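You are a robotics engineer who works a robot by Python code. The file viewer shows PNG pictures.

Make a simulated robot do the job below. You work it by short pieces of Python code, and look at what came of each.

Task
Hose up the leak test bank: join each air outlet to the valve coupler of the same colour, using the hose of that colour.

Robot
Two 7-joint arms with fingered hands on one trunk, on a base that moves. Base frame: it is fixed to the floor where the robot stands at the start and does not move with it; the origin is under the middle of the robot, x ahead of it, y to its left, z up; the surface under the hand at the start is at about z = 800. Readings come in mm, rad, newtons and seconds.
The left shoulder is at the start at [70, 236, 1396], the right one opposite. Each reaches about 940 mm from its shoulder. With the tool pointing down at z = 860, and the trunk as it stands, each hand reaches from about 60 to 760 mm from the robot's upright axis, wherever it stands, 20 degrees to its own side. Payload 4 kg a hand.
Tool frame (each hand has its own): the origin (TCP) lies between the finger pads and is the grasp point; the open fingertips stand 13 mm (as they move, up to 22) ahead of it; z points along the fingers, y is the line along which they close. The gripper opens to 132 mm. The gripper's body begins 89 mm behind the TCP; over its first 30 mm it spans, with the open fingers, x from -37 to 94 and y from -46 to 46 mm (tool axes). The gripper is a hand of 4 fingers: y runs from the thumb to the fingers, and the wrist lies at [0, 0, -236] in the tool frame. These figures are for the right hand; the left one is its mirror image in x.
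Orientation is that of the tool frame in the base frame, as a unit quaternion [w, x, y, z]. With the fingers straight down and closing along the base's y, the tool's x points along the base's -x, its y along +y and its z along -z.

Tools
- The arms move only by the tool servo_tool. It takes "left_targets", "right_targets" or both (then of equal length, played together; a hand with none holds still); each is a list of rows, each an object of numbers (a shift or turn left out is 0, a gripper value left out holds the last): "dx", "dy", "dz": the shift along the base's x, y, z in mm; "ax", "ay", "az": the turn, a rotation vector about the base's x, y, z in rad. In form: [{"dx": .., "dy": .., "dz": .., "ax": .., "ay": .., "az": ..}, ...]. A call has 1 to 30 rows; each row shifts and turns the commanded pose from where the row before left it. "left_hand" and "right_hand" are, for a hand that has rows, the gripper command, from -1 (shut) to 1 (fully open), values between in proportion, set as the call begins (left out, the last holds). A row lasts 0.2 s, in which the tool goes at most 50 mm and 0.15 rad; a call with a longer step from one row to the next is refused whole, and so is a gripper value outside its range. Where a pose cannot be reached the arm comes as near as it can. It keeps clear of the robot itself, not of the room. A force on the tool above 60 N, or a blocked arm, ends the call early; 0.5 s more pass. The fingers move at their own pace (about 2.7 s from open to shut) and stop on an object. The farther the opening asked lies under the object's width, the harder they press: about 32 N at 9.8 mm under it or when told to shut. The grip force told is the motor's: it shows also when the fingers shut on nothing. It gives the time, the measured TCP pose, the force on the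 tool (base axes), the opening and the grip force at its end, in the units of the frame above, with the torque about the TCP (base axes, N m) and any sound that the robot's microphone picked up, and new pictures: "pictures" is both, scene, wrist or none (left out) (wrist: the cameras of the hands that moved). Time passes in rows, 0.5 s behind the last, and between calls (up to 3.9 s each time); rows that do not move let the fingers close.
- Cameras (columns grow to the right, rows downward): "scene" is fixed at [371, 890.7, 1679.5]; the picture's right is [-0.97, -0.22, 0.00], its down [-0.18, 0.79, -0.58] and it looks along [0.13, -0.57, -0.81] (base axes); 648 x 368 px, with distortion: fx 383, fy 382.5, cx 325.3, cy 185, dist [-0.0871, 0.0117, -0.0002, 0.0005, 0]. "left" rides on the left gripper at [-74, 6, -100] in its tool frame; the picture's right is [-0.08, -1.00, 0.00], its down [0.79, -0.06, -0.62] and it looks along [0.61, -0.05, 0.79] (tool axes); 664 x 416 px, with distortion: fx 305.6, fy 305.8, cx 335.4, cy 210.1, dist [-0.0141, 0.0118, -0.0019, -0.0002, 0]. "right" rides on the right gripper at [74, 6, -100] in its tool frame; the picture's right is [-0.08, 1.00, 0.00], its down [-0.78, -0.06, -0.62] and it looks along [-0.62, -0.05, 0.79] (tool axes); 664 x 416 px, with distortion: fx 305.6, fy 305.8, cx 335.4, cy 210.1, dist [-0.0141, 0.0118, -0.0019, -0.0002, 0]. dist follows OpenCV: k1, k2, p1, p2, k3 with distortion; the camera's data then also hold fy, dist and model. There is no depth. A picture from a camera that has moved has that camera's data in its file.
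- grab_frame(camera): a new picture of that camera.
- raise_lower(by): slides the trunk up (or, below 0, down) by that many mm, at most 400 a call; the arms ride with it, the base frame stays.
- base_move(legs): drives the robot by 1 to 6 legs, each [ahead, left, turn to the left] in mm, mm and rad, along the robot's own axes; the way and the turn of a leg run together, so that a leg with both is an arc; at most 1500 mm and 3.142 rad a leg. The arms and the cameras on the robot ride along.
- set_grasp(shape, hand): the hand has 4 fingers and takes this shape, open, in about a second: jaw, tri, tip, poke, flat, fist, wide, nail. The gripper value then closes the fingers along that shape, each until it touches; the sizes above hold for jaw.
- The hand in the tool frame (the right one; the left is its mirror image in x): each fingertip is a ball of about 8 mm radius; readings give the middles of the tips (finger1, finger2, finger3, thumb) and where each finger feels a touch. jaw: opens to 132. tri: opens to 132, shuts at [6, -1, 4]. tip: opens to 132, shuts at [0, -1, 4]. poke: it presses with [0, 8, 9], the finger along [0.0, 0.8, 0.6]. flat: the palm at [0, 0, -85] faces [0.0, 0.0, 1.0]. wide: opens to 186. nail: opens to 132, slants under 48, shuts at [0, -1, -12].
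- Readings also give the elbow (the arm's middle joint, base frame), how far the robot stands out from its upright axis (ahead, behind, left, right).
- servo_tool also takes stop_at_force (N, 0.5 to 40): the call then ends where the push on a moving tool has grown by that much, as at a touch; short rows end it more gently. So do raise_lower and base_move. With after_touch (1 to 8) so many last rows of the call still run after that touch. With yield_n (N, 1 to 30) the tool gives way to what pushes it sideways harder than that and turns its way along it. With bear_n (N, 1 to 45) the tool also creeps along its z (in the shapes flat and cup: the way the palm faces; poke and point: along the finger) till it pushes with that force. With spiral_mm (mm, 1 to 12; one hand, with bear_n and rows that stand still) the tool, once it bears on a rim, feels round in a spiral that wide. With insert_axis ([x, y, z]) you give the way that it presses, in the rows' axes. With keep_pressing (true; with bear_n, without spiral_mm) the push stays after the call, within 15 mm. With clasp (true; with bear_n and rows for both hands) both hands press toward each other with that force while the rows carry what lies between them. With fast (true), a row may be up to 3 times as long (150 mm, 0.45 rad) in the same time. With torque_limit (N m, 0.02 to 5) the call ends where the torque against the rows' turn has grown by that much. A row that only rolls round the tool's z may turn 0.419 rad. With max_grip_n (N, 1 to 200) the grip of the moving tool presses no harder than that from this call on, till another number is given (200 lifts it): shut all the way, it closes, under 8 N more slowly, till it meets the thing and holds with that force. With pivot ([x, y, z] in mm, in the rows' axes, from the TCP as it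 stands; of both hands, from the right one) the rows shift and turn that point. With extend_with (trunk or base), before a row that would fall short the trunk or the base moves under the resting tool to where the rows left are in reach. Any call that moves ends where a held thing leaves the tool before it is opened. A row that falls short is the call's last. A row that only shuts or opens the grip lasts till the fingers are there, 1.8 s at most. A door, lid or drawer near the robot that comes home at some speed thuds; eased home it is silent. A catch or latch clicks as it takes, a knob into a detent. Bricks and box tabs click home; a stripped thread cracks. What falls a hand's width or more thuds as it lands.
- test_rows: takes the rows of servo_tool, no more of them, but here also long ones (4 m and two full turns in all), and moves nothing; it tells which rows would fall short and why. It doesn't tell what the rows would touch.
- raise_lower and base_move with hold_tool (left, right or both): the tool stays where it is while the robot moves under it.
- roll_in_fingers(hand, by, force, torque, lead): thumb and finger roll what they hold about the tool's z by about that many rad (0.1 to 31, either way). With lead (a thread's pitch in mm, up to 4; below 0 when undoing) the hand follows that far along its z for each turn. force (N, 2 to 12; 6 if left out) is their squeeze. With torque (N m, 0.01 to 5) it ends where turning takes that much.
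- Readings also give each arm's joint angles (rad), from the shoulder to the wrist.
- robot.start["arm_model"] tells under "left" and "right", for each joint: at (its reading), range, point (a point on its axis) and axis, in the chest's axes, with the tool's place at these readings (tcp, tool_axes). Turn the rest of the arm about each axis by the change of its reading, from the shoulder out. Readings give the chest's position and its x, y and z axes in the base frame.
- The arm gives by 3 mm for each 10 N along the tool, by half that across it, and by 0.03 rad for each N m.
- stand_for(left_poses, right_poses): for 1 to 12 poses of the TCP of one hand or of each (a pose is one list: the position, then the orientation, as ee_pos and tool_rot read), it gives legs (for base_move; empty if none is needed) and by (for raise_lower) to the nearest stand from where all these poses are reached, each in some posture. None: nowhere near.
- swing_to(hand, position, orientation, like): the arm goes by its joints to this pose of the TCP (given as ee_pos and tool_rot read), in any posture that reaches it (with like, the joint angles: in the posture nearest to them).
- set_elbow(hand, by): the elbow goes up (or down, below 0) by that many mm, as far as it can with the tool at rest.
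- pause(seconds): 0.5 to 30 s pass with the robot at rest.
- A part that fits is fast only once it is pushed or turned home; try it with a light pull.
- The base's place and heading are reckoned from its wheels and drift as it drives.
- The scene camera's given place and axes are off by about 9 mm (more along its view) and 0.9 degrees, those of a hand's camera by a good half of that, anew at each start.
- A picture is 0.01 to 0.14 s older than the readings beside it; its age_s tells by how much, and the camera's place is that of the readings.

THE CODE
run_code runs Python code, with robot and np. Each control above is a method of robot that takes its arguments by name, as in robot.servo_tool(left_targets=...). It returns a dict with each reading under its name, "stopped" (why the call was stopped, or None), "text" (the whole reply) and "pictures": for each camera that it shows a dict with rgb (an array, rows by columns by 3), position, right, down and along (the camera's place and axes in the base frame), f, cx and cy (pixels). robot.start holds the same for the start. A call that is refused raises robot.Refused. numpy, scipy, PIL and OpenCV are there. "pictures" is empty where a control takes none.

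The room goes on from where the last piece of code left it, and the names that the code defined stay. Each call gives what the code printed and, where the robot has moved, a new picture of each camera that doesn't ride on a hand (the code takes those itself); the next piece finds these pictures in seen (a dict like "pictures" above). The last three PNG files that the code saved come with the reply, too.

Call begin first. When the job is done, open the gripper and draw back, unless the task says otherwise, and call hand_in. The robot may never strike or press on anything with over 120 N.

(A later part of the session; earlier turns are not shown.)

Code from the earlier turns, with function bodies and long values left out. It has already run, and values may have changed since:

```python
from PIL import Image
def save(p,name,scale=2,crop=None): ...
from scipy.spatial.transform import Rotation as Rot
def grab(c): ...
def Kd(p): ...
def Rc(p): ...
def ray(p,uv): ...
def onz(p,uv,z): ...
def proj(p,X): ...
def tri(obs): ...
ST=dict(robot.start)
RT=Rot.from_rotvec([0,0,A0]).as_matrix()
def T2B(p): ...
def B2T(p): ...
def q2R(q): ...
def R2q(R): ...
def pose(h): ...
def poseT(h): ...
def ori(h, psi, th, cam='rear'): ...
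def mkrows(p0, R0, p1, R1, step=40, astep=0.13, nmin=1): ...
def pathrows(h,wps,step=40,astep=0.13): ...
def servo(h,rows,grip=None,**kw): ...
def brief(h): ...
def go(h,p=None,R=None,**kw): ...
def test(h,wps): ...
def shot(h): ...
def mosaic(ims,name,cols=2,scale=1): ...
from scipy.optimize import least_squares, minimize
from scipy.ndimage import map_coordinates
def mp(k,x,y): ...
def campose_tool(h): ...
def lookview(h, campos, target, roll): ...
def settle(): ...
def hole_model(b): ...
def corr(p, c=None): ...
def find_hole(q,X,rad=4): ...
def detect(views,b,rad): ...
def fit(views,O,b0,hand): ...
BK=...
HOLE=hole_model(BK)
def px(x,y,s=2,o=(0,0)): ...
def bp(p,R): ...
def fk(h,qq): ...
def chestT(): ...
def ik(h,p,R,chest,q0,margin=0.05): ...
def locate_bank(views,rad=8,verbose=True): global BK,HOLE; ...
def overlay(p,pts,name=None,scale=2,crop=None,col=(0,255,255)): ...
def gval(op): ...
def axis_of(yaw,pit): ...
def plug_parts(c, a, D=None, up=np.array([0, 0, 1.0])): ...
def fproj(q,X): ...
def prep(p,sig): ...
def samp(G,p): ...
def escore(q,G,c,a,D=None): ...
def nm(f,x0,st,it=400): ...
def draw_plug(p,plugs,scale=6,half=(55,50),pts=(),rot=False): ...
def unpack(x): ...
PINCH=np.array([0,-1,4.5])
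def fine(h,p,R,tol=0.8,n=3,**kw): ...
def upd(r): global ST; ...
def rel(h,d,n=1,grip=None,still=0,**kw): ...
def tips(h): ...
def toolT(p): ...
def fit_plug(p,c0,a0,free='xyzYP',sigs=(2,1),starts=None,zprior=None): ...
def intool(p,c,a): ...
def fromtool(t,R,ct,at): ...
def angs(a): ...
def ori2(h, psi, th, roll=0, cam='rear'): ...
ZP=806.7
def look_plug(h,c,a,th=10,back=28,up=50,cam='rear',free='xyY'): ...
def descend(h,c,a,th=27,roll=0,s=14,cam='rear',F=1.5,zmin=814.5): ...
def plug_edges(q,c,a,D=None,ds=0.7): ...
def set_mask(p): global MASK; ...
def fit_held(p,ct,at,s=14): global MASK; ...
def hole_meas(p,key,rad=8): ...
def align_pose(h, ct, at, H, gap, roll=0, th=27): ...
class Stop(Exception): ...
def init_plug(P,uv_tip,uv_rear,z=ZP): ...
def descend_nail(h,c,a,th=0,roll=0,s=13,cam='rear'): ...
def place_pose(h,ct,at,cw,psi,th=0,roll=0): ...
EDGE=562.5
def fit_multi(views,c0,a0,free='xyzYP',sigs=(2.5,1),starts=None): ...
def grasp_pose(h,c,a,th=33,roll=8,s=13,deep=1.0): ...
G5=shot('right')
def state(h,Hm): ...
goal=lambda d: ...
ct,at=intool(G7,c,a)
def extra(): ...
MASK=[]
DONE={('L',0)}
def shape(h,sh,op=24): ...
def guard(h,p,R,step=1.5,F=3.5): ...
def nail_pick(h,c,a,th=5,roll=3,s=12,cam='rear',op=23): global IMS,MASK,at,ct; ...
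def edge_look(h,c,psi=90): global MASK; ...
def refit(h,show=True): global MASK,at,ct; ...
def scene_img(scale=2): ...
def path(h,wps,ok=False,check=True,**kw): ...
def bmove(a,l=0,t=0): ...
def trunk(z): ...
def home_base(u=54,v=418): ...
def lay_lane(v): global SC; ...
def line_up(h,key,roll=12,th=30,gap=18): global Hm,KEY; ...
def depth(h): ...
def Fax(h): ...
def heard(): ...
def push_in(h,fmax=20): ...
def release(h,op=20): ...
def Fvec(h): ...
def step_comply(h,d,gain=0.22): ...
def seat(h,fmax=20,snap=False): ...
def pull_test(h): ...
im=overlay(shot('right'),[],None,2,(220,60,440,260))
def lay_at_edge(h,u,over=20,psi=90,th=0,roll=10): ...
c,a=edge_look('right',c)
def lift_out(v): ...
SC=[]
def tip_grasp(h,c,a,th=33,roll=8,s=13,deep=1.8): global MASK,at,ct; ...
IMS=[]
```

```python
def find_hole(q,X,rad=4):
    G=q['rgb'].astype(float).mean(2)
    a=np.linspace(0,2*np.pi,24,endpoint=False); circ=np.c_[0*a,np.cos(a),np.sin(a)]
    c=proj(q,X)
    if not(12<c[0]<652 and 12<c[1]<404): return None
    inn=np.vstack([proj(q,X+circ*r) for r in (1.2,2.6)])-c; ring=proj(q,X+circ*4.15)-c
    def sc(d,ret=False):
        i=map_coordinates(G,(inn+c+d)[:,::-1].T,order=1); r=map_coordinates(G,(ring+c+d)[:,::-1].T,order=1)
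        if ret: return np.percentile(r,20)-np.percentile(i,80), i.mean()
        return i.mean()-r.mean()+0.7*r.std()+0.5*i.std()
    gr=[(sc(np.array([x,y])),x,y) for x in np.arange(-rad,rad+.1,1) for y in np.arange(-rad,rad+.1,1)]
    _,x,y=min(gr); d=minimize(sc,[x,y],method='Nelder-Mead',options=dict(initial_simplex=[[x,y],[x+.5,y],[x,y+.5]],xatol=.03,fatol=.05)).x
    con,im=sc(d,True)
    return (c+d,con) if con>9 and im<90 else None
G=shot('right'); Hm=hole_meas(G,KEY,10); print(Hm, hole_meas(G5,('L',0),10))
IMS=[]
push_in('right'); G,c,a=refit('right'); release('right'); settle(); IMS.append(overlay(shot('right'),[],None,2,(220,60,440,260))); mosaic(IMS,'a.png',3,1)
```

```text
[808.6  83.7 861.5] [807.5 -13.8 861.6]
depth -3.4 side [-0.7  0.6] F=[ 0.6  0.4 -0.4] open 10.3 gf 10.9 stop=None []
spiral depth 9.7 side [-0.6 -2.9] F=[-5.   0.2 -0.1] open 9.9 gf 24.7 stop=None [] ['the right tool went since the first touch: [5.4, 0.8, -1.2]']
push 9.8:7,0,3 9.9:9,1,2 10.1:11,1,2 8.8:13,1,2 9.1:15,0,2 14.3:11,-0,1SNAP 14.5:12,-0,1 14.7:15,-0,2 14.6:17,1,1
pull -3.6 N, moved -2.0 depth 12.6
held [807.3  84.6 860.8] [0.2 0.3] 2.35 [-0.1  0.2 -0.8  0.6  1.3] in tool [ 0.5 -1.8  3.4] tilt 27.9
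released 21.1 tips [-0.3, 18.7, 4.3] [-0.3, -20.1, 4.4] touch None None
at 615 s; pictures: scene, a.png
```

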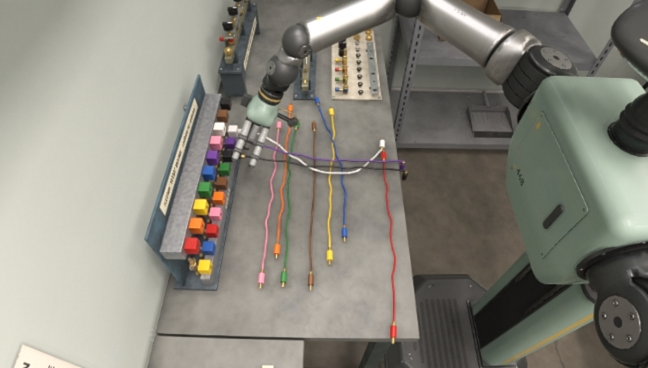

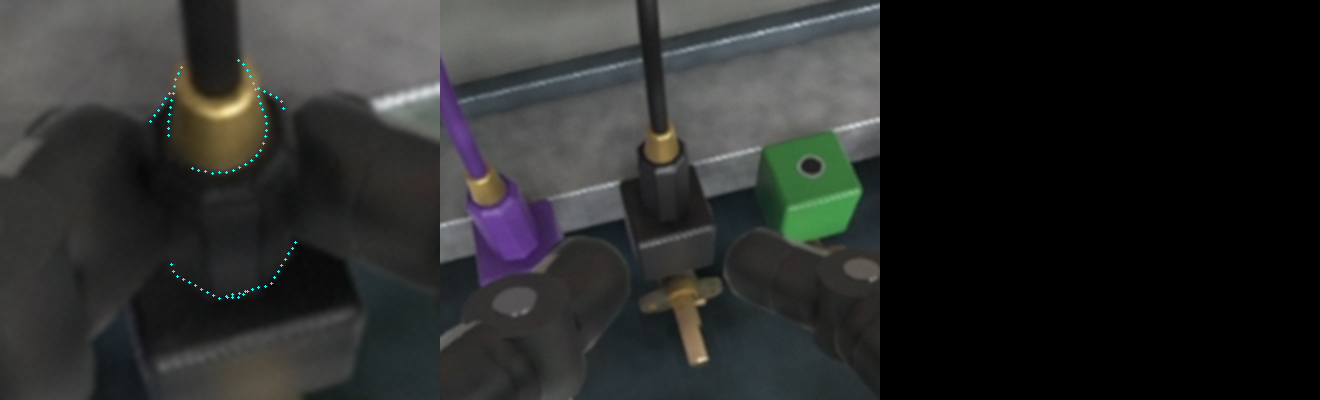

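```python
def smooth(h,p1,R1=None,n=28):
    p0,R0=poseT(h); R1=R0 if R1 is None else R1
    d=RT@(np.array(p1,float)-p0); w=RT@Rot.from_matrix(R1@R0.T).as_rotvec(); k=np.sin(np.pi*(np.arange(n)+.5)/n)**2; k/=k.sum()
    r=servo(h,[dict(dx=d[0]*x,dy=d[1]*x,dz=d[2]*x,ax=w[0]*x,ay=w[1]*x,az=w[2]*x) for x in k])
    if r['stopped']: raise Stop(r['stopped'])
def lay_lane(v):
    smooth('right',(600,v,1340),ori2('right',0,50,0))
    bmove(-255); upd(robot.pause(seconds=1.0))
    trunk(1220)
    bmove(100); t,R=poseT('right'); go('right',(t[0]+20,v,1020),ori2('right',0,40,0),step=20,quiet=True)
    home_base()
    go('right',(715,v,895),ori2('right',0,30,10),step=20,quiet=True); SC.append(scene_img(1.6))
def lift_out(v):
    t,R=poseT('right')
    path('right',[((t[0]+30,540,950),ori2('right',80,40,0)),((600,420,1140),ori2('right',20,50,0))],step=20,astep=0.08,quiet=True)
    trunk(1420); upd(robot.pause(seconds=2)); SC.append(scene_img(1.6))
def to_edge(c0,psi0=90,u=520,roll=5):
    t,R=poseT('right')
    path('right',[((min(t[0],680),t[1]+20,950),ori('right',0,15)),((c0[0],c0[1]-50,900),ori('right',80,8))],quiet=True)
    nail_pick('right',np.array([c0[0],c0[1],ZP]),axis_of(np.radians(psi0),0),th=4,roll=roll)
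    t,R=poseT('right'); path('right',[(t+[0,10,35],None),((u,EDGE-10,t[2]+35),ori2('right',90,0,10))],step=15,quiet=True)
    return lay_at_edge('right',u)
def valve(j,c0,u=520,psi0=90):
    global SC,IMS,c,a
    SC=[];IMS=[]
    try:
        c=to_edge(c0,psi0,u); c,a=edge_look('right',c); tip_grasp('right',c,a,th=35)
        lift_out(0); lay_lane(HOLE['L',j][1]); refit('right',False); line_up('right',('L',j))
    finally:
        if IMS: mosaic(IMS,'a.png',4,0.7)
        if SC: mosaic(SC,'b.png',2,1)
valve(3,(645,434))
```

```text
plug [643.8 432.1 806.7] [88.3  0. ] 3.47
pinch at [644.  420.1 809.6] tips [-0.3, 19.3, -11.2] [-0.2, -20.8, -14.2] touch [None, None, None, [0.6, -22.1, -2.9]]
open 8.4 gf 15.0 tips [0.4, 11.0, -11.1] [-0.2, -14.8, -13.9] touch [None, [-0.1, 6.0, -12.1], None, [-0.2, -8.0, -12.4]]
held [644.  432.  824.6] [88.8  1.5] 3.15 [ 0.6  0.2 -2.1  0.2  1.5]
laid at [521.5 580.7 811.5] [90.2 -2.7] None
plug [518.1 584.  807. ] [96.2  0. ] 3.64
edge plug [517.9 584.3 806.4] [96.  -1.2] 3.56
pre-grasp in tool [-0.7 -0.7  4. ] dp [ 1.1 -1.2  0.7] tips [-1.0, 19.6, 5.2] [-0.8, -22.7, 2.9] touch None
open 11.0 gf 25.0 tips [0.0, 12.3, 3.8] [0.4, -13.2, 2.5] touch [[27.0, 81.4, 6.6], [0.4, 6.5, 3.8], None, [-0.4, -6.8, 3.7]]
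held [516.7 585.8 831. ] [94.8 -1.5] 3.38 [-0.3  2.2  0.7 -1.  -0.4] in tool [-1.2  1.1  3.5] tilt 34.9
held [728.1 132.9 894.4] [ 0.  -2.9] 2.37 [-0.2 -0.5  1.7  0.4  2. ] in tool [-2.4  0.6  2.3] tilt 32.9
held [757.3 129.7 866.9] [-1.9  0.7] 2.31 [ 0.  -1.2  1.  -1.   0.7] in tool [-3.2 -0.6  1.7] tilt 32.0
held [777.  130.5 859.1] [-0.1 -0.1] 2.39 [-0.  -0.5 -2.9  0.4 -0. ] in tool [-0.9 -1.1  3.4] tilt 32.1
hole [809.1 132.3 860.8] model [809.1 131.  861.4] tool tilt 34.2
at 700 s; pictures: scene, a.png, b.png
```

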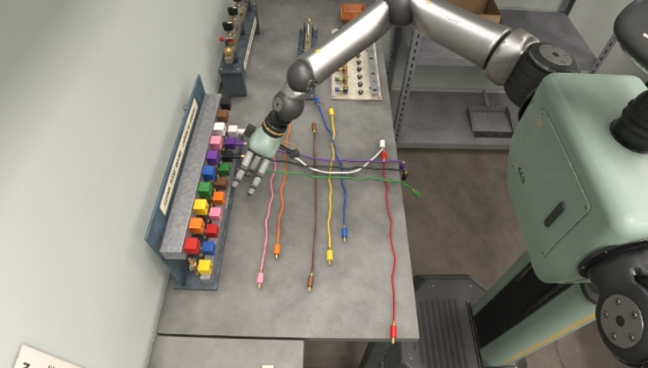

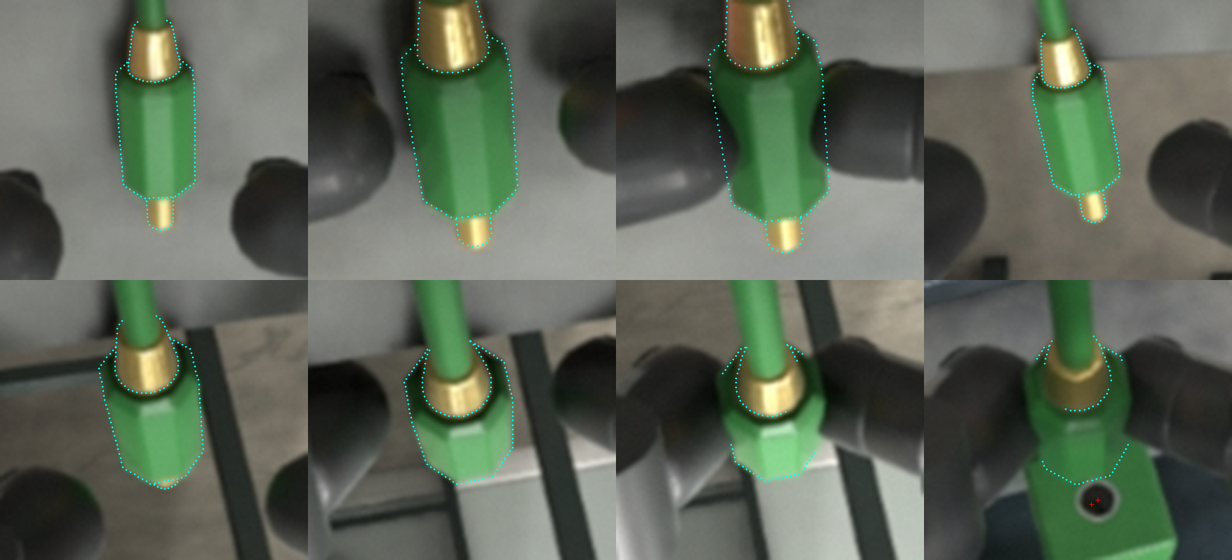

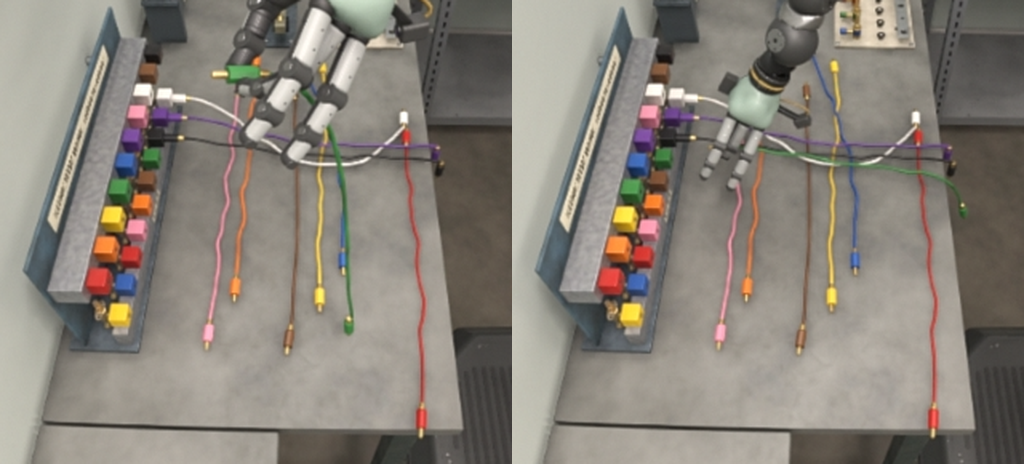

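```python
def shot(h):
    upd(robot.pause(seconds=0.5)); p=dict(grab(h)); p['tcp'],p['Rt']=pose(h); p['hand']=h; return p
def finish(h='right'):
    push_in(h); release(h); return overlay(shot(h),[],None,1.5,(200,40,470,270))
def scene_pt(uv,z=807): 
    q=dict(grab('scene')); return B2T(onz(q,uv,z))
im=finish(); Image.fromarray(im).save('a.png')
print([scene_pt(uv) for uv in [(310,283),(277,250),(261,279),(393,331),(344,234),(330,256)]])
```

```text
depth -5.0 side [-1.5  0.6] F=[-0.6 -0.2  0. ] open 11.1 gf 24.8 stop=None []
spiral depth 10.3 side [ 0.7 -2.3] F=[-5.1  0.3  0.2] open 10.3 gf 24.8 stop=None [] ['the right tool went since the first touch: [4.9, 1.5, -2.1]']
push 10.4:5,-1,5 10.4:6,-1,4 10.3:5,-1,3 10.3:5,-1,3 10.4:6,-1,2 10.5:8,-0,1 10.7:9,-0,1 9.6:12,0,2 9.7:14,-0,2 13.9:13,-0,2SNAP 14.4:13,-1,0 14.7:15,-0,1 14.9:17,0,2
pull -4.1 N, moved -1.8 depth 13.1
released 19.1 tips [0.1, 18.2, 4.6] [0.0, -19.4, 4.1] touch None None
[array([593.3, 449.8, 807. ]), array([679. , 363.9, 807. ]), array([711.4, 441.5, 807. ]), array([404.8, 561.5, 807. ]), array([510. , 316.4, 807. ]), array([545.9, 378.7, 807. ])]
at 742 s; pictures: scene, a.png
```

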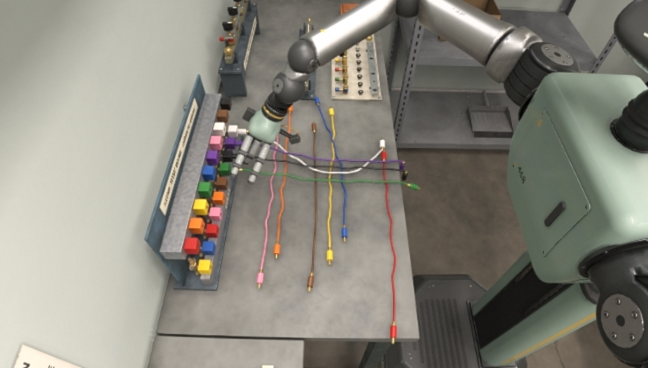

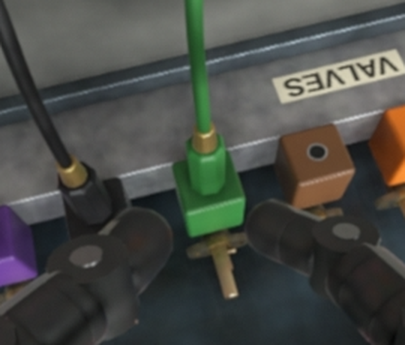

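```python
valve(4,(582,445),u=515,psi0=87)
IMS.append(finish()); mosaic(IMS[:1]+IMS[-3:],'a.png',4,0.7)
```

```text
plug [581.6 443.8 806.7] [83.  0.] 3.35
pinch at [581.4 433.5 809.9] tips [0.0, 19.6, -10.6] [0.0, -20.9, -13.4] touch [None, None, None, [0.9, -22.2, -3.6]]
open 8.6 gf 15.2 tips [0.4, 11.1, -11.1] [0.0, -15.2, -13.7] touch [None, [0.0, 5.8, -9.7], None, [-0.6, -8.9, -12.4]]
held [582.7 443.8 824.8] [83.4  1.8] 2.91 [ 0.9 -0.8  1.3  0.7  1.3]
laid at [513.7 581.3 810.9] [90.2 -2.5] None
plug [509.7 581.1 807. ] [95.9  0. ] 3.12
edge plug [510.  581.2 807.4] [97.   0.8] 2.87
pre-grasp in tool [ 0.1 -0.6  1.6] dp [ 1.3 -1.5 -0.9] tips [-0.3, 19.6, 4.5] [0.9, -21.9, 2.4] touch [None, None, None, [7.9, -21.7, 1.0]]
open 10.8 gf 25.2 tips [0.2, 8.3, 4.3] [-0.3, -15.8, 2.7] touch [[27.2, 82.6, 6.8], [0.1, 4.5, 4.5], None, [1.4, -9.8, 3.6]]
held [513.1 580.9 831.2] [95.8 -0.6] 3.09 [ 0.1 -1.4 -0.1 -0.1 -1.2] in tool [ 0.1 -2.4  1.7] tilt 36.2
held [729.9 176.2 893.4] [-1.6 -1.3] 2.5 [ 0.3 -0.2  0.4 -1.2  4.9] in tool [-0.4 -2.6  1.6] tilt 31.1
held [757.6 180.4 868.5] [-0.6  0.8] 2.2 [0.3 0.2 1.6 0.1 1.1] in tool [-1.9 -2.4  0.9] tilt 30.1
held [777.5 182.4 862.5] [0.4 3.1] 2.08 [-0.5  1.6 -0.4  0.9  3. ] in tool [-1.4 -0.7  0.7] tilt 27.4
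hole [809.7 182.6 862.5] model [809.7 178.9 861.3] tool tilt 32.6
depth -5.0 side [-1.1 -0.1] F=[-1.  -0.2  0.2] open 10.1 gf 11.3 stop=None []
spiral depth 9.4 side [0.9 0.7] F=[-4.2  0.1 -0.3] open 10.8 gf 25.2 stop=stopped in row 3 ( [] ['the right tool went since the first touch: [8.2, 3.1, 1.8]', 'stopped in row 3 (right hand): it sank and bears again, or is held from two sides; the commanded pose is now the measured one']
push 9.5:5,-1,1 9.7:8,0,0 9.9:10,1,0 10.1:12,-1,1 10.5:14,-0,2 12.3:16,-0,1 14.4:14,-0,1SNAP 14.5:15,-0,1 14.7:17,-0,2
pull -5.2 N, moved -0.6 depth 14.1
released 21.4 tips [-0.1, 17.6, 5.0] [-0.2, -19.7, 2.7] touch None None
at 863 s; pictures: scene, b.png, a.png
```

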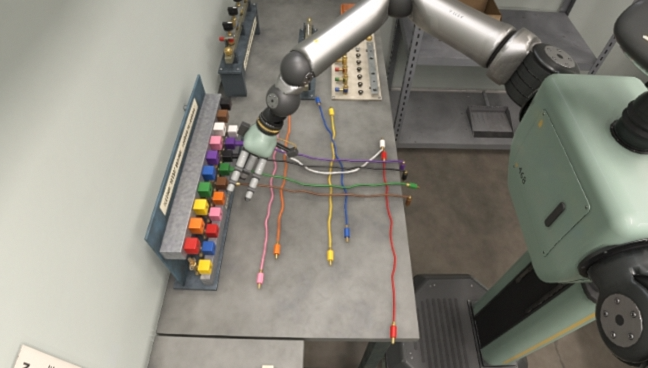

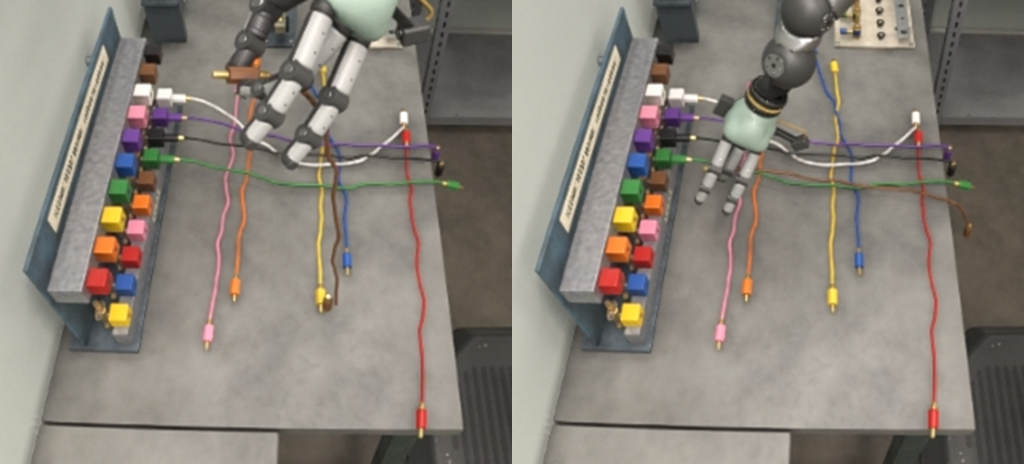

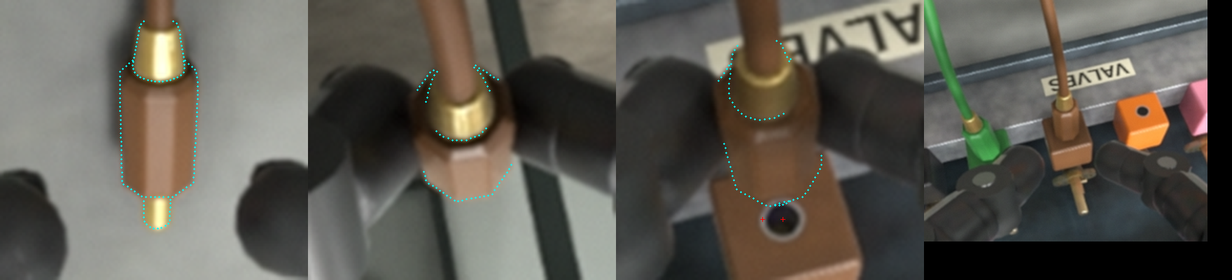

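```python
def absorb():
    global HOLE
    d=Hm-HOLE[KEY]; BK[1]+=0.7*d[1]; BK[2]+=0.3*d[2]; BK[3]+=0.3*d[2]; HOLE=hole_model(BK)
absorb()
def to_edge(c0,psi0=90,u=520,roll=5,op=23):
    t,R=poseT('right')
    path('right',[((min(t[0],680),t[1]+20,950),ori('right',0,15)),((c0[0],c0[1]-50,900),ori('right',80,8))],quiet=True)
    nail_pick('right',np.array([c0[0],c0[1],ZP]),axis_of(np.radians(psi0),0),th=4,roll=roll,op=op)
    t,R=poseT('right'); path('right',[(t+[0,10,35],None),((u,EDGE-10,t[2]+35),ori2('right',90,0,10))],step=15,quiet=True)
    return lay_at_edge('right',u,over=21.5)
def valve(j,c0,u=520,psi0=90,op=23,roll=5):
    global SC,IMS,c,a
    SC=[];IMS=[]
    try:
        c=to_edge(c0,psi0,u,roll,op); c,a=edge_look('right',c); tip_grasp('right',c,a,th=35)
        lift_out(0); lay_lane(HOLE['L',j][1]); refit('right',False); line_up('right',('L',j))
        IMS.append(finish()); absorb(); IMS=IMS[:1]+IMS[-3:]; SC=[]
    finally:
        if IMS: mosaic(IMS,'a.png',4,0.7)
        if SC: mosaic(SC,'b.png',2,1)
valve(5,(668,360),u=520,op=21,roll=3)
```

```text
plug [668.3 360.8 806.7] [89.6  0. ] 3.86
right p=[663.7 346.3 814. ] F=[-0.2  0.5  0. ] open=22.0 gf=0.1 q=[1.73, 0.12, -2.25, 1.19, -0.94, 0.45, -0.42] stop=None err=4.4 0.003
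pinch at [668.1 350.  810.7] tips [0.0, 18.8, -11.0] [0.0, -19.8, -11.4] touch None
open 8.3 gf 14.9 tips [-0.2, 11.1, -11.1] [-0.9, -14.3, -13.1] touch [None, [-0.5, 6.4, -11.2], None, [-0.2, -7.7, -12.6]]
held [668.3 358.4 822.1] [89.5  1.9] 3.05 [ 0.   1.5 -1.1 -0.3  1.8]
laid at [520.2 584.1 811. ] [89.8 -2.1] None
plug [519.7 586.6 807. ] [96.1  0. ] 4.04
edge plug [519.4 585.  808.4] [95.8 -2.4] 3.91
pre-grasp in tool [ 3.9 -2.8 -0.2] dp [-0.9  0.3 -0. ] tips [0.2, 20.4, 5.9] [0.5, -21.9, 4.3] touch None
Traceback (most recent call last):
  File "code60", line 22, in <module>
    valve(5,(668,360),u=520,op=21,roll=3)
    ~~~~~^^^^^^^^^^^^^^^^^^^^^^^^^^^^^^^^
  File "code60", line 16, in valve
    c=to_edge(c0,psi0,u,roll,op); c,a=edge_look('right',c); tip_grasp('right',c,a,th=35)
                                                            ~~~~~~~~~^^^^^^^^^^^^^^^^^^^
  File "code55", line 9, in tip_grasp
    if np.linalg.norm((ct-s*at-PINCH+[0,0,deep])[[0,2]])>4: raise Stop('off')
                                                            ^^^^^^^^^^^^^^^^^
Stop: off
at 911 s; pictures: scene, a.png
```

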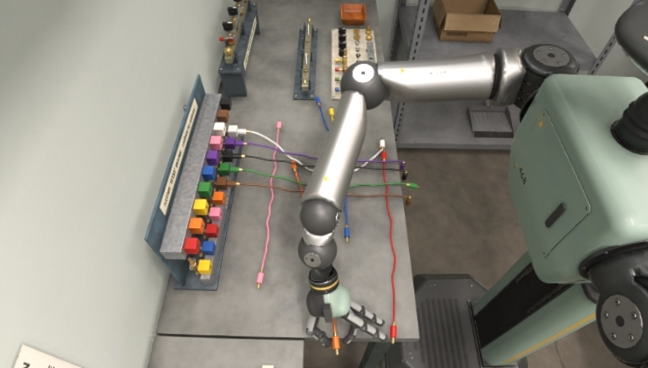

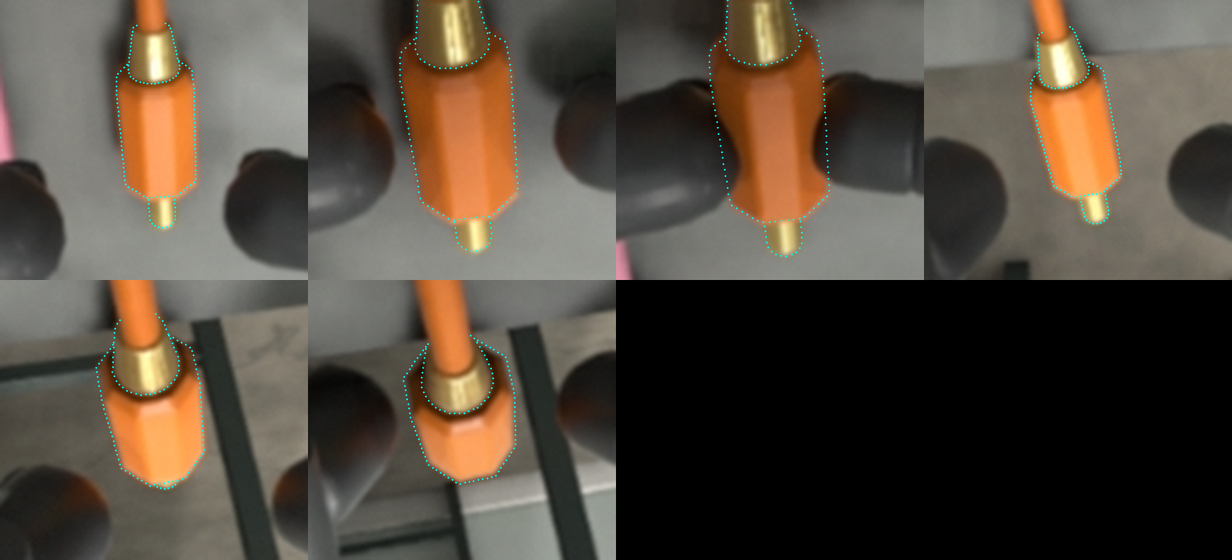

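```python
def tip_grasp(h,c,a,th=33,roll=8,s=13,deep=1.6,approach=True):
    global ct,at,MASK
    p,R=grasp_pose(h,c,a,th,roll,s,deep=deep)
    if approach: fine(h,p+[0,0,12],R,tol=1.0)
    for i in range(3):
        guard(h,p,R,step=2.5,F=4)
        if np.linalg.norm(poseT(h)[0]-p)<1.0: break
    want=PINCH-[0,0,deep]; G1=shot(h); ct,at=intool(G1,c,a)
    for i in range(3):
        c1,a1,sc,x=fit_held(G1,ct,at); MASK=[]; ct,at=intool(G1,c1,a1); e=ct-s*at-want; ep=e-at*(e@at)
        print('pre-grasp off',e,round(sc,2),x,tips(h))
        if np.linalg.norm(e)>7: IMS.append(draw_plug(G1,[(c1,a1)],4)); raise Stop('off')
        if np.linalg.norm(ep[[0,2]])<1.5 and abs(ep[1])<2.5 or i==2: break
        t,R=poseT(h); guard(h,t+R@ep,R,step=1.5,F=4); ct=ct-ep; G1=shot(h)
    IMS.append(draw_plug(G1,[(c1,a1)],4))
    ct=ct+(np.array([0,-1,0])-(ct-s*at))*np.array([0,1,0])
    servo(h,[{}]*7,-1,max_grip_n=12); servo(h,[{}]*2,-1,max_grip_n=25); print('open',ST[h+'_opening'],'gf',ST[h+'_finger_force'],tips(h))
    if not 9<ST[h+'_opening']<15: raise Stop('bad grip')
    go(h,poseT(h)[0]+[0,0,25],step=8,quiet=True); refit(h)
def valve_rest(j):
    global SC,IMS
    try:
        lift_out(0); lay_lane(HOLE['L',j][1]); refit('right',False); line_up('right',('L',j))
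        IMS.append(finish()); absorb(); IMS=IMS[:1]+IMS[-3:]; SC=[]
    finally:
        if IMS: mosaic(IMS,'a.png',4,0.7)
        if SC: mosaic(SC,'b.png',2,1)
IMS=[]; c[2]=807.5; c[1]+=0.7
tip_grasp('right',c,a,th=35,approach=False); valve_rest(5)
```

```text
pre-grasp off [0.5 0.4 0.7] 3.87 [ 0.7  0.  -1.4  0.3  0.5] tips [0.2, 20.4, 5.9] [0.5, -21.9, 4.3] touch None
open 9.4 gf 25.2 tips [-0.2, 11.9, 5.7] [-0.7, -12.1, 2.5] touch [[26.8, 77.7, 9.0], [0.4, 8.3, 4.6], None, [0.4, -6.5, 2.7]]
held [520.5 587.5 831.9] [94.4 -1.8] 3.53 [ 0.   0.4  0.6 -1.7  0.3] in tool [ 0.  -0.7  3.3] tilt 34.2
held [730.7 228.1 892.5] [-2.8  2.5] 2.66 [-0.7 -0.4  0.3 -2.2  6.7] in tool [ 0.1 -1.1  2.4] tilt 27.2
held [756.9 231.4 866.5] [ 1.8 -5.3] 2.62 [ 0.1  1.7 -0.3  2.3 -5.2] in tool [0.3 0.6 2.8] tilt 32.8
held [779.2 227.4 861.3] [-1.2  0.9] 2.55 [ 0.4 -1.9  0.4 -0.5  1. ] in tool [-0.2 -1.3  2.8] tilt 31.7
hole [810.3 226.4 862.1] model [810.3 229.5 861.6] tool tilt 34.7
depth -4.2 side [ 0.2 -0.1] F=[-0.1 -0.4 -0.5] open 9.4 gf 24.9 stop=None []
spiral depth 9.4 side [-1.   0.4] F=[-5.  0. -0.] open 9.5 gf 25.1 stop=None [] ['the right tool went since the first touch: [5.0, 0.0, 0.4]']
push 9.6:9,2,2 9.6:9,2,1 9.7:10,1,1 9.8:11,2,1 10.5:13,1,1 13.8:11,1,1SNAP 14.0:11,1,0 14.1:13,1,1 14.3:15,1,2 15.6:19,0,1
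pull -4.4 N, moved -1.8 depth 13.7
released 18.6 tips [-0.2, 17.9, 6.0] [0.0, -20.3, 4.6] touch None None
at 995 s; pictures: scene, a.png
```

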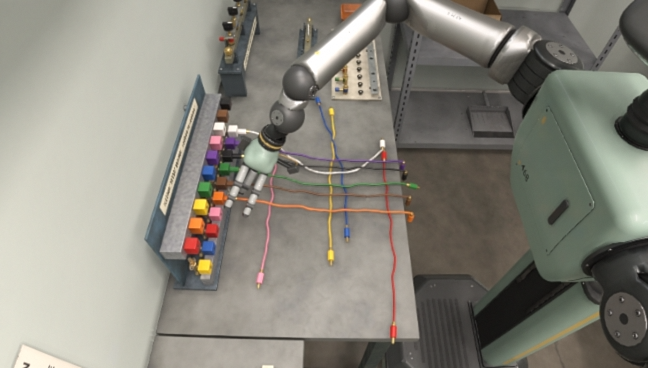

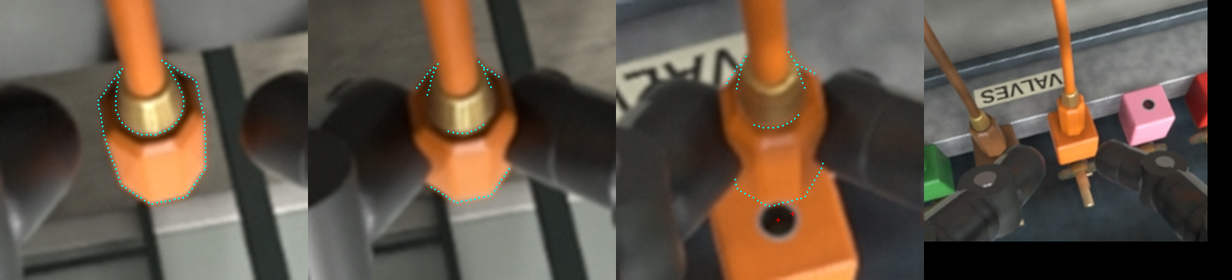

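```python
def valve(j,c0,u=520,psi0=90,op=23,roll=5):
    global SC,IMS,c,a
    SC=[];IMS=[]
    try:
        c=to_edge(c0,psi0,u,roll,op); c,a=edge_look('right',c); tip_grasp('right',c,a,th=35)
    except Exception:
        if IMS: mosaic(IMS,'a.png',4,0.7)
        raise
    valve_rest(j)
valve(6,(702,437),u=520,psi0=85)
```

```text
plug [704.4 437.5 806.7] [84.3  0. ] 3.51
pinch at [704.  425.2 809.8] tips [0.1, 19.8, -10.1] [0.0, -20.6, -13.2] touch [None, None, None, [0.8, -23.0, -3.0]]
open 8.8 gf 15.0 tips [0.0, 10.6, -11.3] [0.0, -14.9, -13.5] touch [None, [-0.1, 6.2, -11.4], None, [-0.9, -7.5, -14.3]]
held [704.5 434.9 826. ] [85.   1.8] 2.79 [ 0.4  1.6 -0.2  0.5  1.8]
laid at [518.7 583.9 812.5] [89.9 -2.5] None
plug [517.7 587.4 807. ] [99.6  0. ] 3.45
edge plug [517.4 589.6 803.5] [99.2 -4.3] 3.41
pre-grasp off [1.  2.2 0.3] 3.64 [-0.5  0.9 -1.5 -0.   2.5] tips [-0.2, 19.9, 5.2] [-0.4, -22.0, 3.7] touch None
open 9.1 gf 25.1 tips [0.4, 11.9, 4.9] [-0.4, -13.2, 2.4] touch [[26.5, 80.8, 7.0], [-0.7, 7.4, 4.5], None, [0.6, -7.1, 3.0]]
held [515.9 589.4 829.5] [98.6  0.1] 3.48 [ 0.1  1.9  0.8 -0.7  1.9] in tool [0.2 0.9 2.9] tilt 30.4
held [725.3 274.4 896.2] [-1.3  2. ] 2.55 [-0.2 -1.5 -0.1 -1.1  2.2] in tool [ 0.4 -0.6  2.8] tilt 28.0
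held [758.8 276.5 864.8] [ 0.9 -3.1] 2.09 [-0.2  2.2 -0.8  1.7 -3.4] in tool [1.2 1.6 3.2] tilt 31.6
held [779.1 276.1 862.9] [0.4 3.9] 2.49 [-0.1 -0.3  0.4  1.2  4.2] in tool [0.9 1.3 2.9] tilt 27.8
hole [810.8 277.9 861.8] model [810.8 275.2 861.7] tool tilt 33.3
depth -5.3 side [-0.8 -0.1] F=[-0.7 -0.2  0.4] open 9.3 gf 24.5 stop=None []
spiral depth 8.2 side [ 3.2 -0.9] F=[-4.6 -0.3 -0.1] open 9.4 gf 24.5 stop=stopped in row 3 ( [] ['the right tool went since the first touch: [5.5, 4.5, 0.1]', 'stopped in row 3 (right hand): it sank and bears again, or is held from two sides; the commanded pose is now the measured one']
push 8.4:5,-1,1 8.6:7,-2,2 8.7:8,-2,1 9.0:9,-2,0 9.2:11,-1,1 9.3:13,-1,0 10.1:15,-1,0 10.4:16,-1,1 10.9:17,-2,2 11.1:18,-1,1 14.6:17,-1,1SNAP
pull -5.2 N, moved -0.7 depth 13.9
released 21.5 tips [-0.5, 18.6, 5.4] [0.1, -20.3, 3.0] touch None None
at 1121 s; pictures: scene, a.png
```

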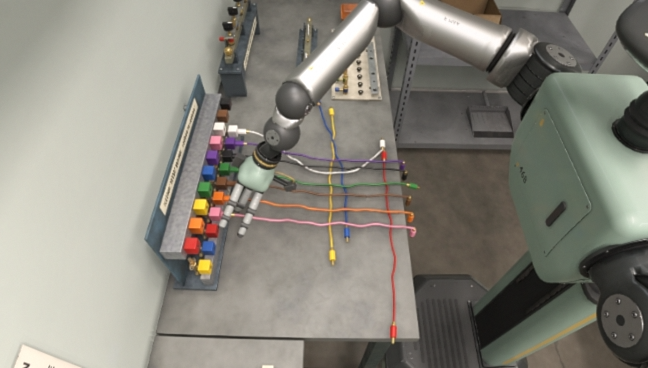

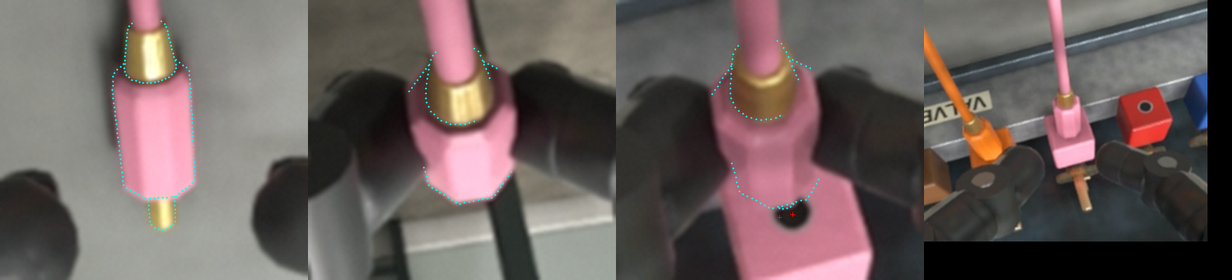

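```python
IMS=[]
try:
    cb=to_edge((496,314),psi0=90,u=468,roll=6); I0=IMS[:1]; S1=scene_img(1.6)
    print(scene_pt((332,256)))
    go('right',(520,420,900),ori('right',90,5),quiet=True); S2=scene_img(1.6)
finally:
    mosaic(IMS,'a.png',4,0.7)
```

```text
plug [491.  310.4 806.7] [90.5  0. ] 3.58
pinch at [490.8 297.4 812.2] tips [-0.2, 20.3, -10.7] [-0.4, -22.2, -12.4] touch None
open 5.9 gf 15.6 tips [0.0, 9.7, -10.8] [-0.4, -15.1, -12.8] touch [None, [0.5, 4.4, -5.3], None, [-0.2, -8.3, -6.1]]
held [491.7 309.2 823.2] [90.   3.3] 2.98 [ 0.3  1.1 -3.7 -0.8  3.3]
Traceback (most recent call last):
  File "code63", line 4, in <module>
    cb=to_edge((496,314),psi0=90,u=468,roll=6); I0=IMS[:1]; S1=scene_img(1.6)
  File "code60", line 9, in to_edge
    nail_pick('right',np.array([c0[0],c0[1],ZP]),axis_of(np.radians(psi0),0),th=4,roll=roll,op=op)
    ~~~~~~~~~^^^^^^^^^^^^^^^^^^^^^^^^^^^^^^^^^^^^^^^^^^^^^^^^^^^^^^^^^^^^^^^^^^^^^^^^^^^^^^^^^^^^^
  File "code40", line 25, in nail_pick
    if not 7<ST[h+'_opening']<15: raise Stop('bad grip')
                                  ^^^^^^^^^^^^^^^^^^^^^^
Stop: bad grip
at 1143 s; pictures: scene, a.png
```

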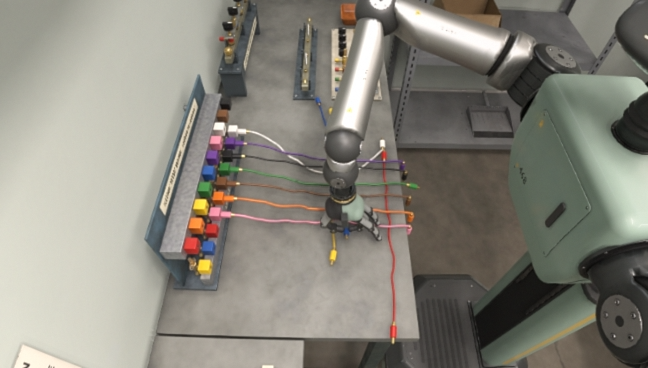

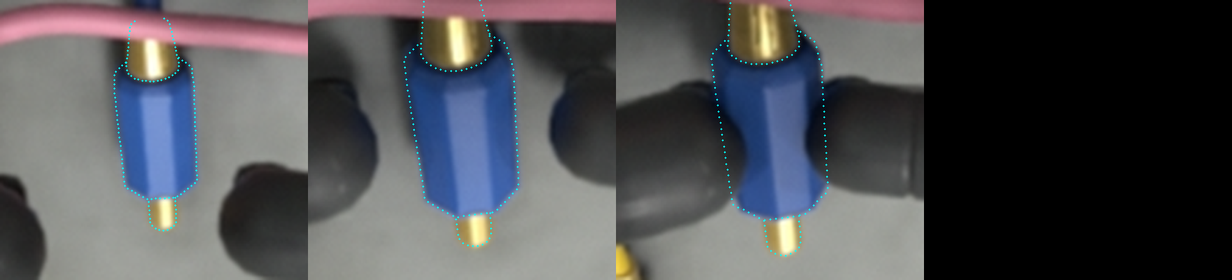

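```python
t,R=poseT('right')
path('right',[((t[0]-3,t[1]+60,t[2]+2),ori2('right',90,0,10)),((468,EDGE-20,t[2]+8),None)],step=10,quiet=True)
print(brief('right')[:75],tips('right'))
IMS=[];refit('right')
cb=lay_at_edge('right',468,over=21.5)
go('right',(560,440,950),ori('right',90,5),quiet=True)
print(scene_pt((332,256))); mosaic(IMS,'a.png',1,0.7)
```

```text
right p=[466.4 544.  823.7] F=[0.2 0.1 0. ] open=5.9 gf=15.7 q=[1.68, -0.22 tips [0.0, 9.7, -10.8] [-0.4, -15.1, -12.8] touch [None, [-0.3, 5.5, -5.4], None, [-0.1, -8.5, -5.4]]
held [468.3 554.7 829.3] [90.2  0.4] 3.17 [ 0.8 -0.4 -1.5 -0.1  0.5] in tool [ 1.9 -1.  -5.8] tilt -0.0
laid at [469.7 584.7 814. ] [90.1 -0. ] stopped in row 7 (ri
[540.9 378.7 807. ]
at 1158 s; pictures: scene, a.png
```

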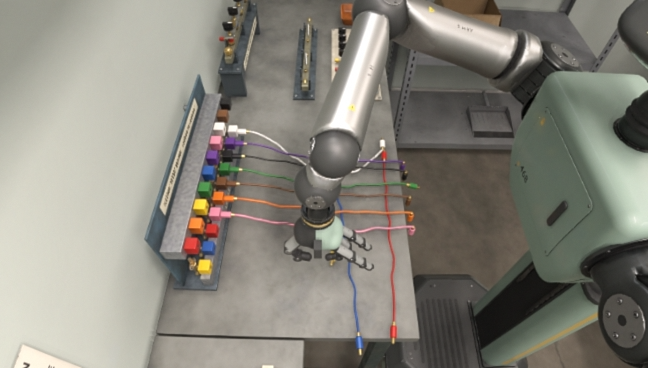

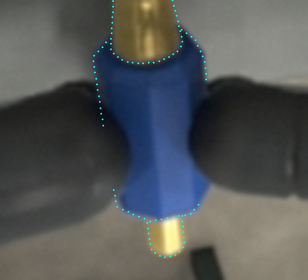

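```python
IMS=[]
go('right',(530,330,900),ori('right',90,5),quiet=True)
nail_pick('right',np.array([530,376,ZP]),axis_of(np.radians(90),0),th=4,roll=5)
t,R=poseT('right'); path('right',[(t+[0,10,30],None),((524,EDGE-10,t[2]+30),ori2('right',90,0,10))],step=15,quiet=True)
cy=lay_at_edge('right',524,over=21.5); I0=IMS[:1]
go('right',(400,500,890),ori('right',90,5),quiet=True)
P,c,a=look_plug('right',np.array([394,558,ZP]),axis_of(np.radians(90),0),th=4,back=30,up=40)
mosaic([overlay(P,[],None,1.2),draw_plug(P,[(c,a)],4)],'a.png')
```

```text
right p=[532.  331.1 904.2] F=[0.4 0.1 0.2] open=25.9 gf=0.1 q=[1.87, 0.46, -1.99, 1.92, -1.13, 0.16, -0.13] stop=None err=4.8 0.005
plug [529.  377.3 806.7] [79.5  0. ] 3.95
pinch at [526.4 366.5 808.2] tips [-0.1, 19.2, -10.8] [0.2, -21.1, -13.4] touch [None, None, None, [0.9, -22.1, -3.7]]
open 7.9 gf 14.7 tips [0.0, 11.5, -10.3] [-0.3, -14.6, -12.7] touch [None, [0.0, 6.2, -11.3], None, [-0.5, -8.0, -12.6]]
held [528.8 377.3 825.1] [83.3  2.8] 3.13 [-0.4 -1.7 -2.1  3.7  2.8]
laid at [522.7 583.9 811. ] [89.6 -1. ] None
plug [392.3 563.6 806.7] [83.4  0. ] 4.12
at 1185 s; pictures: scene, a.png
```

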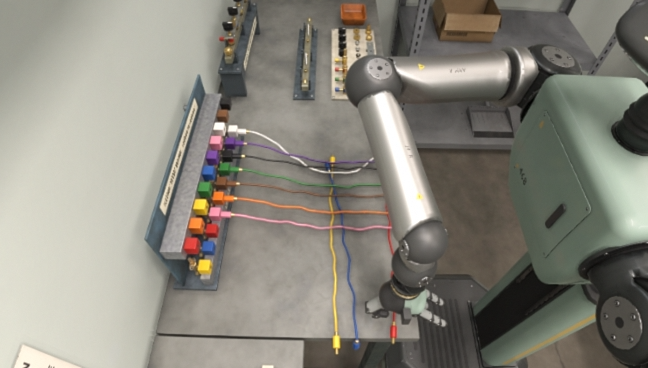

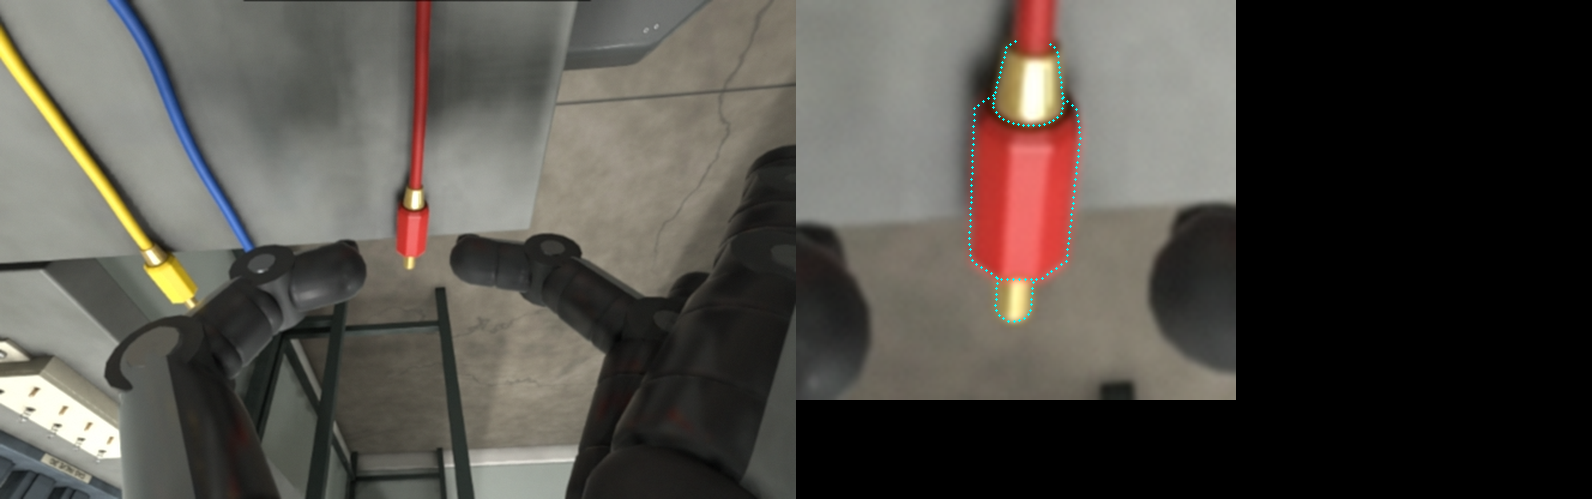

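```python
SC=[]
try:
    nail_pick('right',c,a,th=4,roll=5)
    c=lay_at_edge('right',392,over=20.5); c,a=edge_look('right',c); tip_grasp('right',c,a,th=35)
except Exception:
    mosaic(IMS,'a.png',4,0.7); raise
valve_rest(7)
```

```text
plug [393.  562.8 806.7] [83.1  0. ] 4.26
pinch at [391.9 551.1 809.8] tips [0.0, 19.6, -10.5] [-0.1, -21.0, -12.2] touch [None, None, None, [0.3, -21.6, -2.8]]
open 8.5 gf 14.8 tips [0.4, 10.8, -11.9] [-0.5, -14.7, -13.0] touch [None, [0.4, 5.8, -11.9], None, [0.1, -7.9, -12.8]]
held [392.1 562.  823.6] [83.1  2. ] 3.43 [ 0.   1.2 -0.7  0.   1.9]
laid at [392.1 581.7 810.2] [90.1 -1.7] None
plug [392.4 583.9 807. ] [89.4  0. ] 4.11
edge plug [391.9 582.5 808.5] [89.4 -0.8] 3.85
pre-grasp off [ 0.2 -0.8  1.8] 3.79 [ 0.7 -0.9 -0.8 -0.   0.6] tips [0.1, 20.0, 5.4] [-0.3, -20.7, 3.9] touch [None, None, None, [7.5, -21.8, 5.8]]
pre-grasp off [-0.2 -2.2  1.3] 3.8 [ 0.4 -2.2 -0.9 -0.  -0.3] tips [0.1, 20.0, 5.4] [-0.2, -20.7, 4.2] touch [None, None, None, [7.3, -21.9, 5.1]]
open 10.0 gf 25.2 tips [-0.6, 11.4, 4.4] [-0.4, -13.5, 2.4] touch [None, [-0.1, 5.1, 4.1], None, [1.0, -9.0, 4.6]]
held [391.  582.5 828.8] [87.6 -1.5] 3.56 [ 0.6  0.1  0.7 -1.8 -0.9] in tool [-1.1 -0.9  4.4] tilt 35.6
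held [730.2 323.9 891.6] [-2.   7.3] 2.78 [-0.2  0.8 -0.4 -0.9 12.7] in tool [-0.8 -0.1  4.3] tilt 22.9
held [757.  327.8 867.5] [-0.7 -3.2] 3.04 [ 0.3 -0.8 -0.5 -0.3 -2.9] in tool [-0.5 -0.9  4.8] tilt 25.7
held [782.1 323.9 863.6] [-0.7  3.2] 2.35 [ 0.2 -1.3  2.   0.1  2.9] in tool [-2.3 -2.2  3.7] tilt 22.9
hole [811.4 328.  862.8] model [811.4 325.  861.7] tool tilt 29.0
depth -3.6 side [ 0.9 -0. ] F=[0.2 0.4 0.2] open 9.0 gf 11.3 stop=None []
spiral depth 9.1 side [-0.5 -1.2] F=[-4.1 -0.5 -0.1] open 10.0 gf 25.0 stop=stopped in row 3 ( [] ['the right tool went since the first touch: [8.0, -0.7, 0.3]', 'stopped in row 3 (right hand): it sank and bears again, or is held from two sides; the commanded pose is now the measured one']
push 9.2:5,0,1 9.4:7,-0,2 9.5:10,-0,1 9.0:12,-1,2 9.5:14,-1,1 11.3:16,-1,1 11.6:16,-1,2 11.6:18,-1,2 15.6:12,-1,1SNAP 15.8:14,-0,0 16.1:16,-0,1
pull -3.8 N, moved -1.5 depth 14.6
released 19.1 tips [-0.4, 18.3, 5.1] [0.5, -19.0, 4.0] touch None None
at 1292 s; pictures: scene, a.png
```

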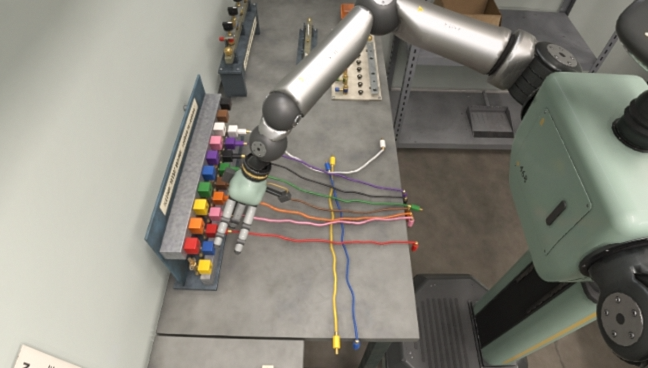

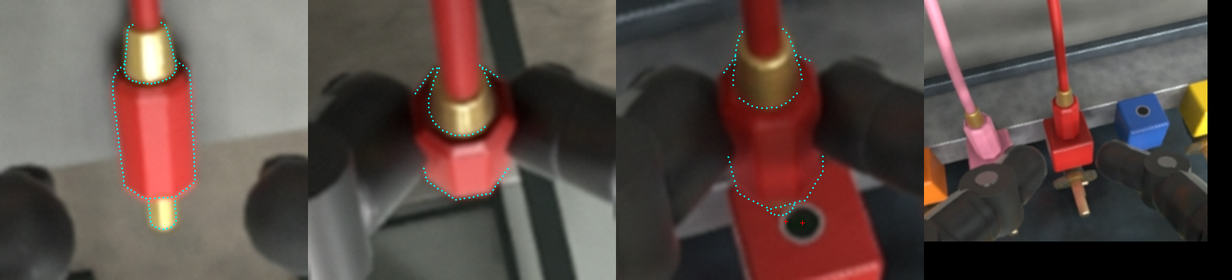

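```python
path('right',[((680,340,950),ori('right',0,15)),((480,500,900),ori('right',80,8))],quiet=True)
shape('right','tip',24)
go('right',(475,565,850),ori2('right',90,0),quiet=True); Pa=shot('right')
go('right',(475,600,850),ori2('right',90,-18),quiet=True); Pb=shot('right')
mosaic([overlay(P,[],None,2,(150,60,510,300)) for P in (Pa,Pb)],'a.png')
```

```text
Traceback (most recent call last):
  File "code67", line 5, in <module>
    go('right',(475,600,850),ori2('right',90,-18),quiet=True); Pb=shot('right')
    ~~^^^^^^^^^^^^^^^^^^^^^^^^^^^^^^^^^^^^^^^^^^^^^^^^^^^^^^^
  File "code4", line 46, in go
    def go(h,p=None,R=None,**kw): return path(h,[(p,R)],**kw)
                                         ~~~~^^^^^^^^^^^^^^^^
  File "code46", line 9, in path
    if not m or float(m.group(1))>3 or float(m.group(2))>0.03: raise Stop(t.split('\n')[0])
                                                               ^^^^^^^^^^^^^^^^^^^^^^^^^^^^
Stop: right hand would fall short: row 1 (row 1: joint 2, 5 at its end (1 is at the shoulder); short by 21.0 mm and 0.175 rad; no clear posture reaches the last pose from here; it does with the base 0.0 mm ahead and 100.0 to the left; it does with the tool turned by [0.262, 0.052, 0.0] rad about the base axes; with extend_with the robot looks for a place from which the rows are in reach)
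at 1298 s; pictures: scene
```

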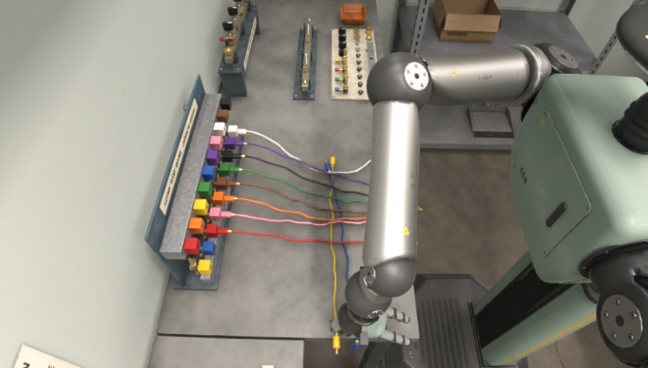

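```python
go('right',(450,575,845),ori2('right',30,5),quiet=True); Pb=shot('right')
mosaic([overlay(P,[],None,2,(150,60,510,300)) for P in (Pa,Pb)],'a.png')
```

```text
at 1300 s; pictures: scene, a.png
```

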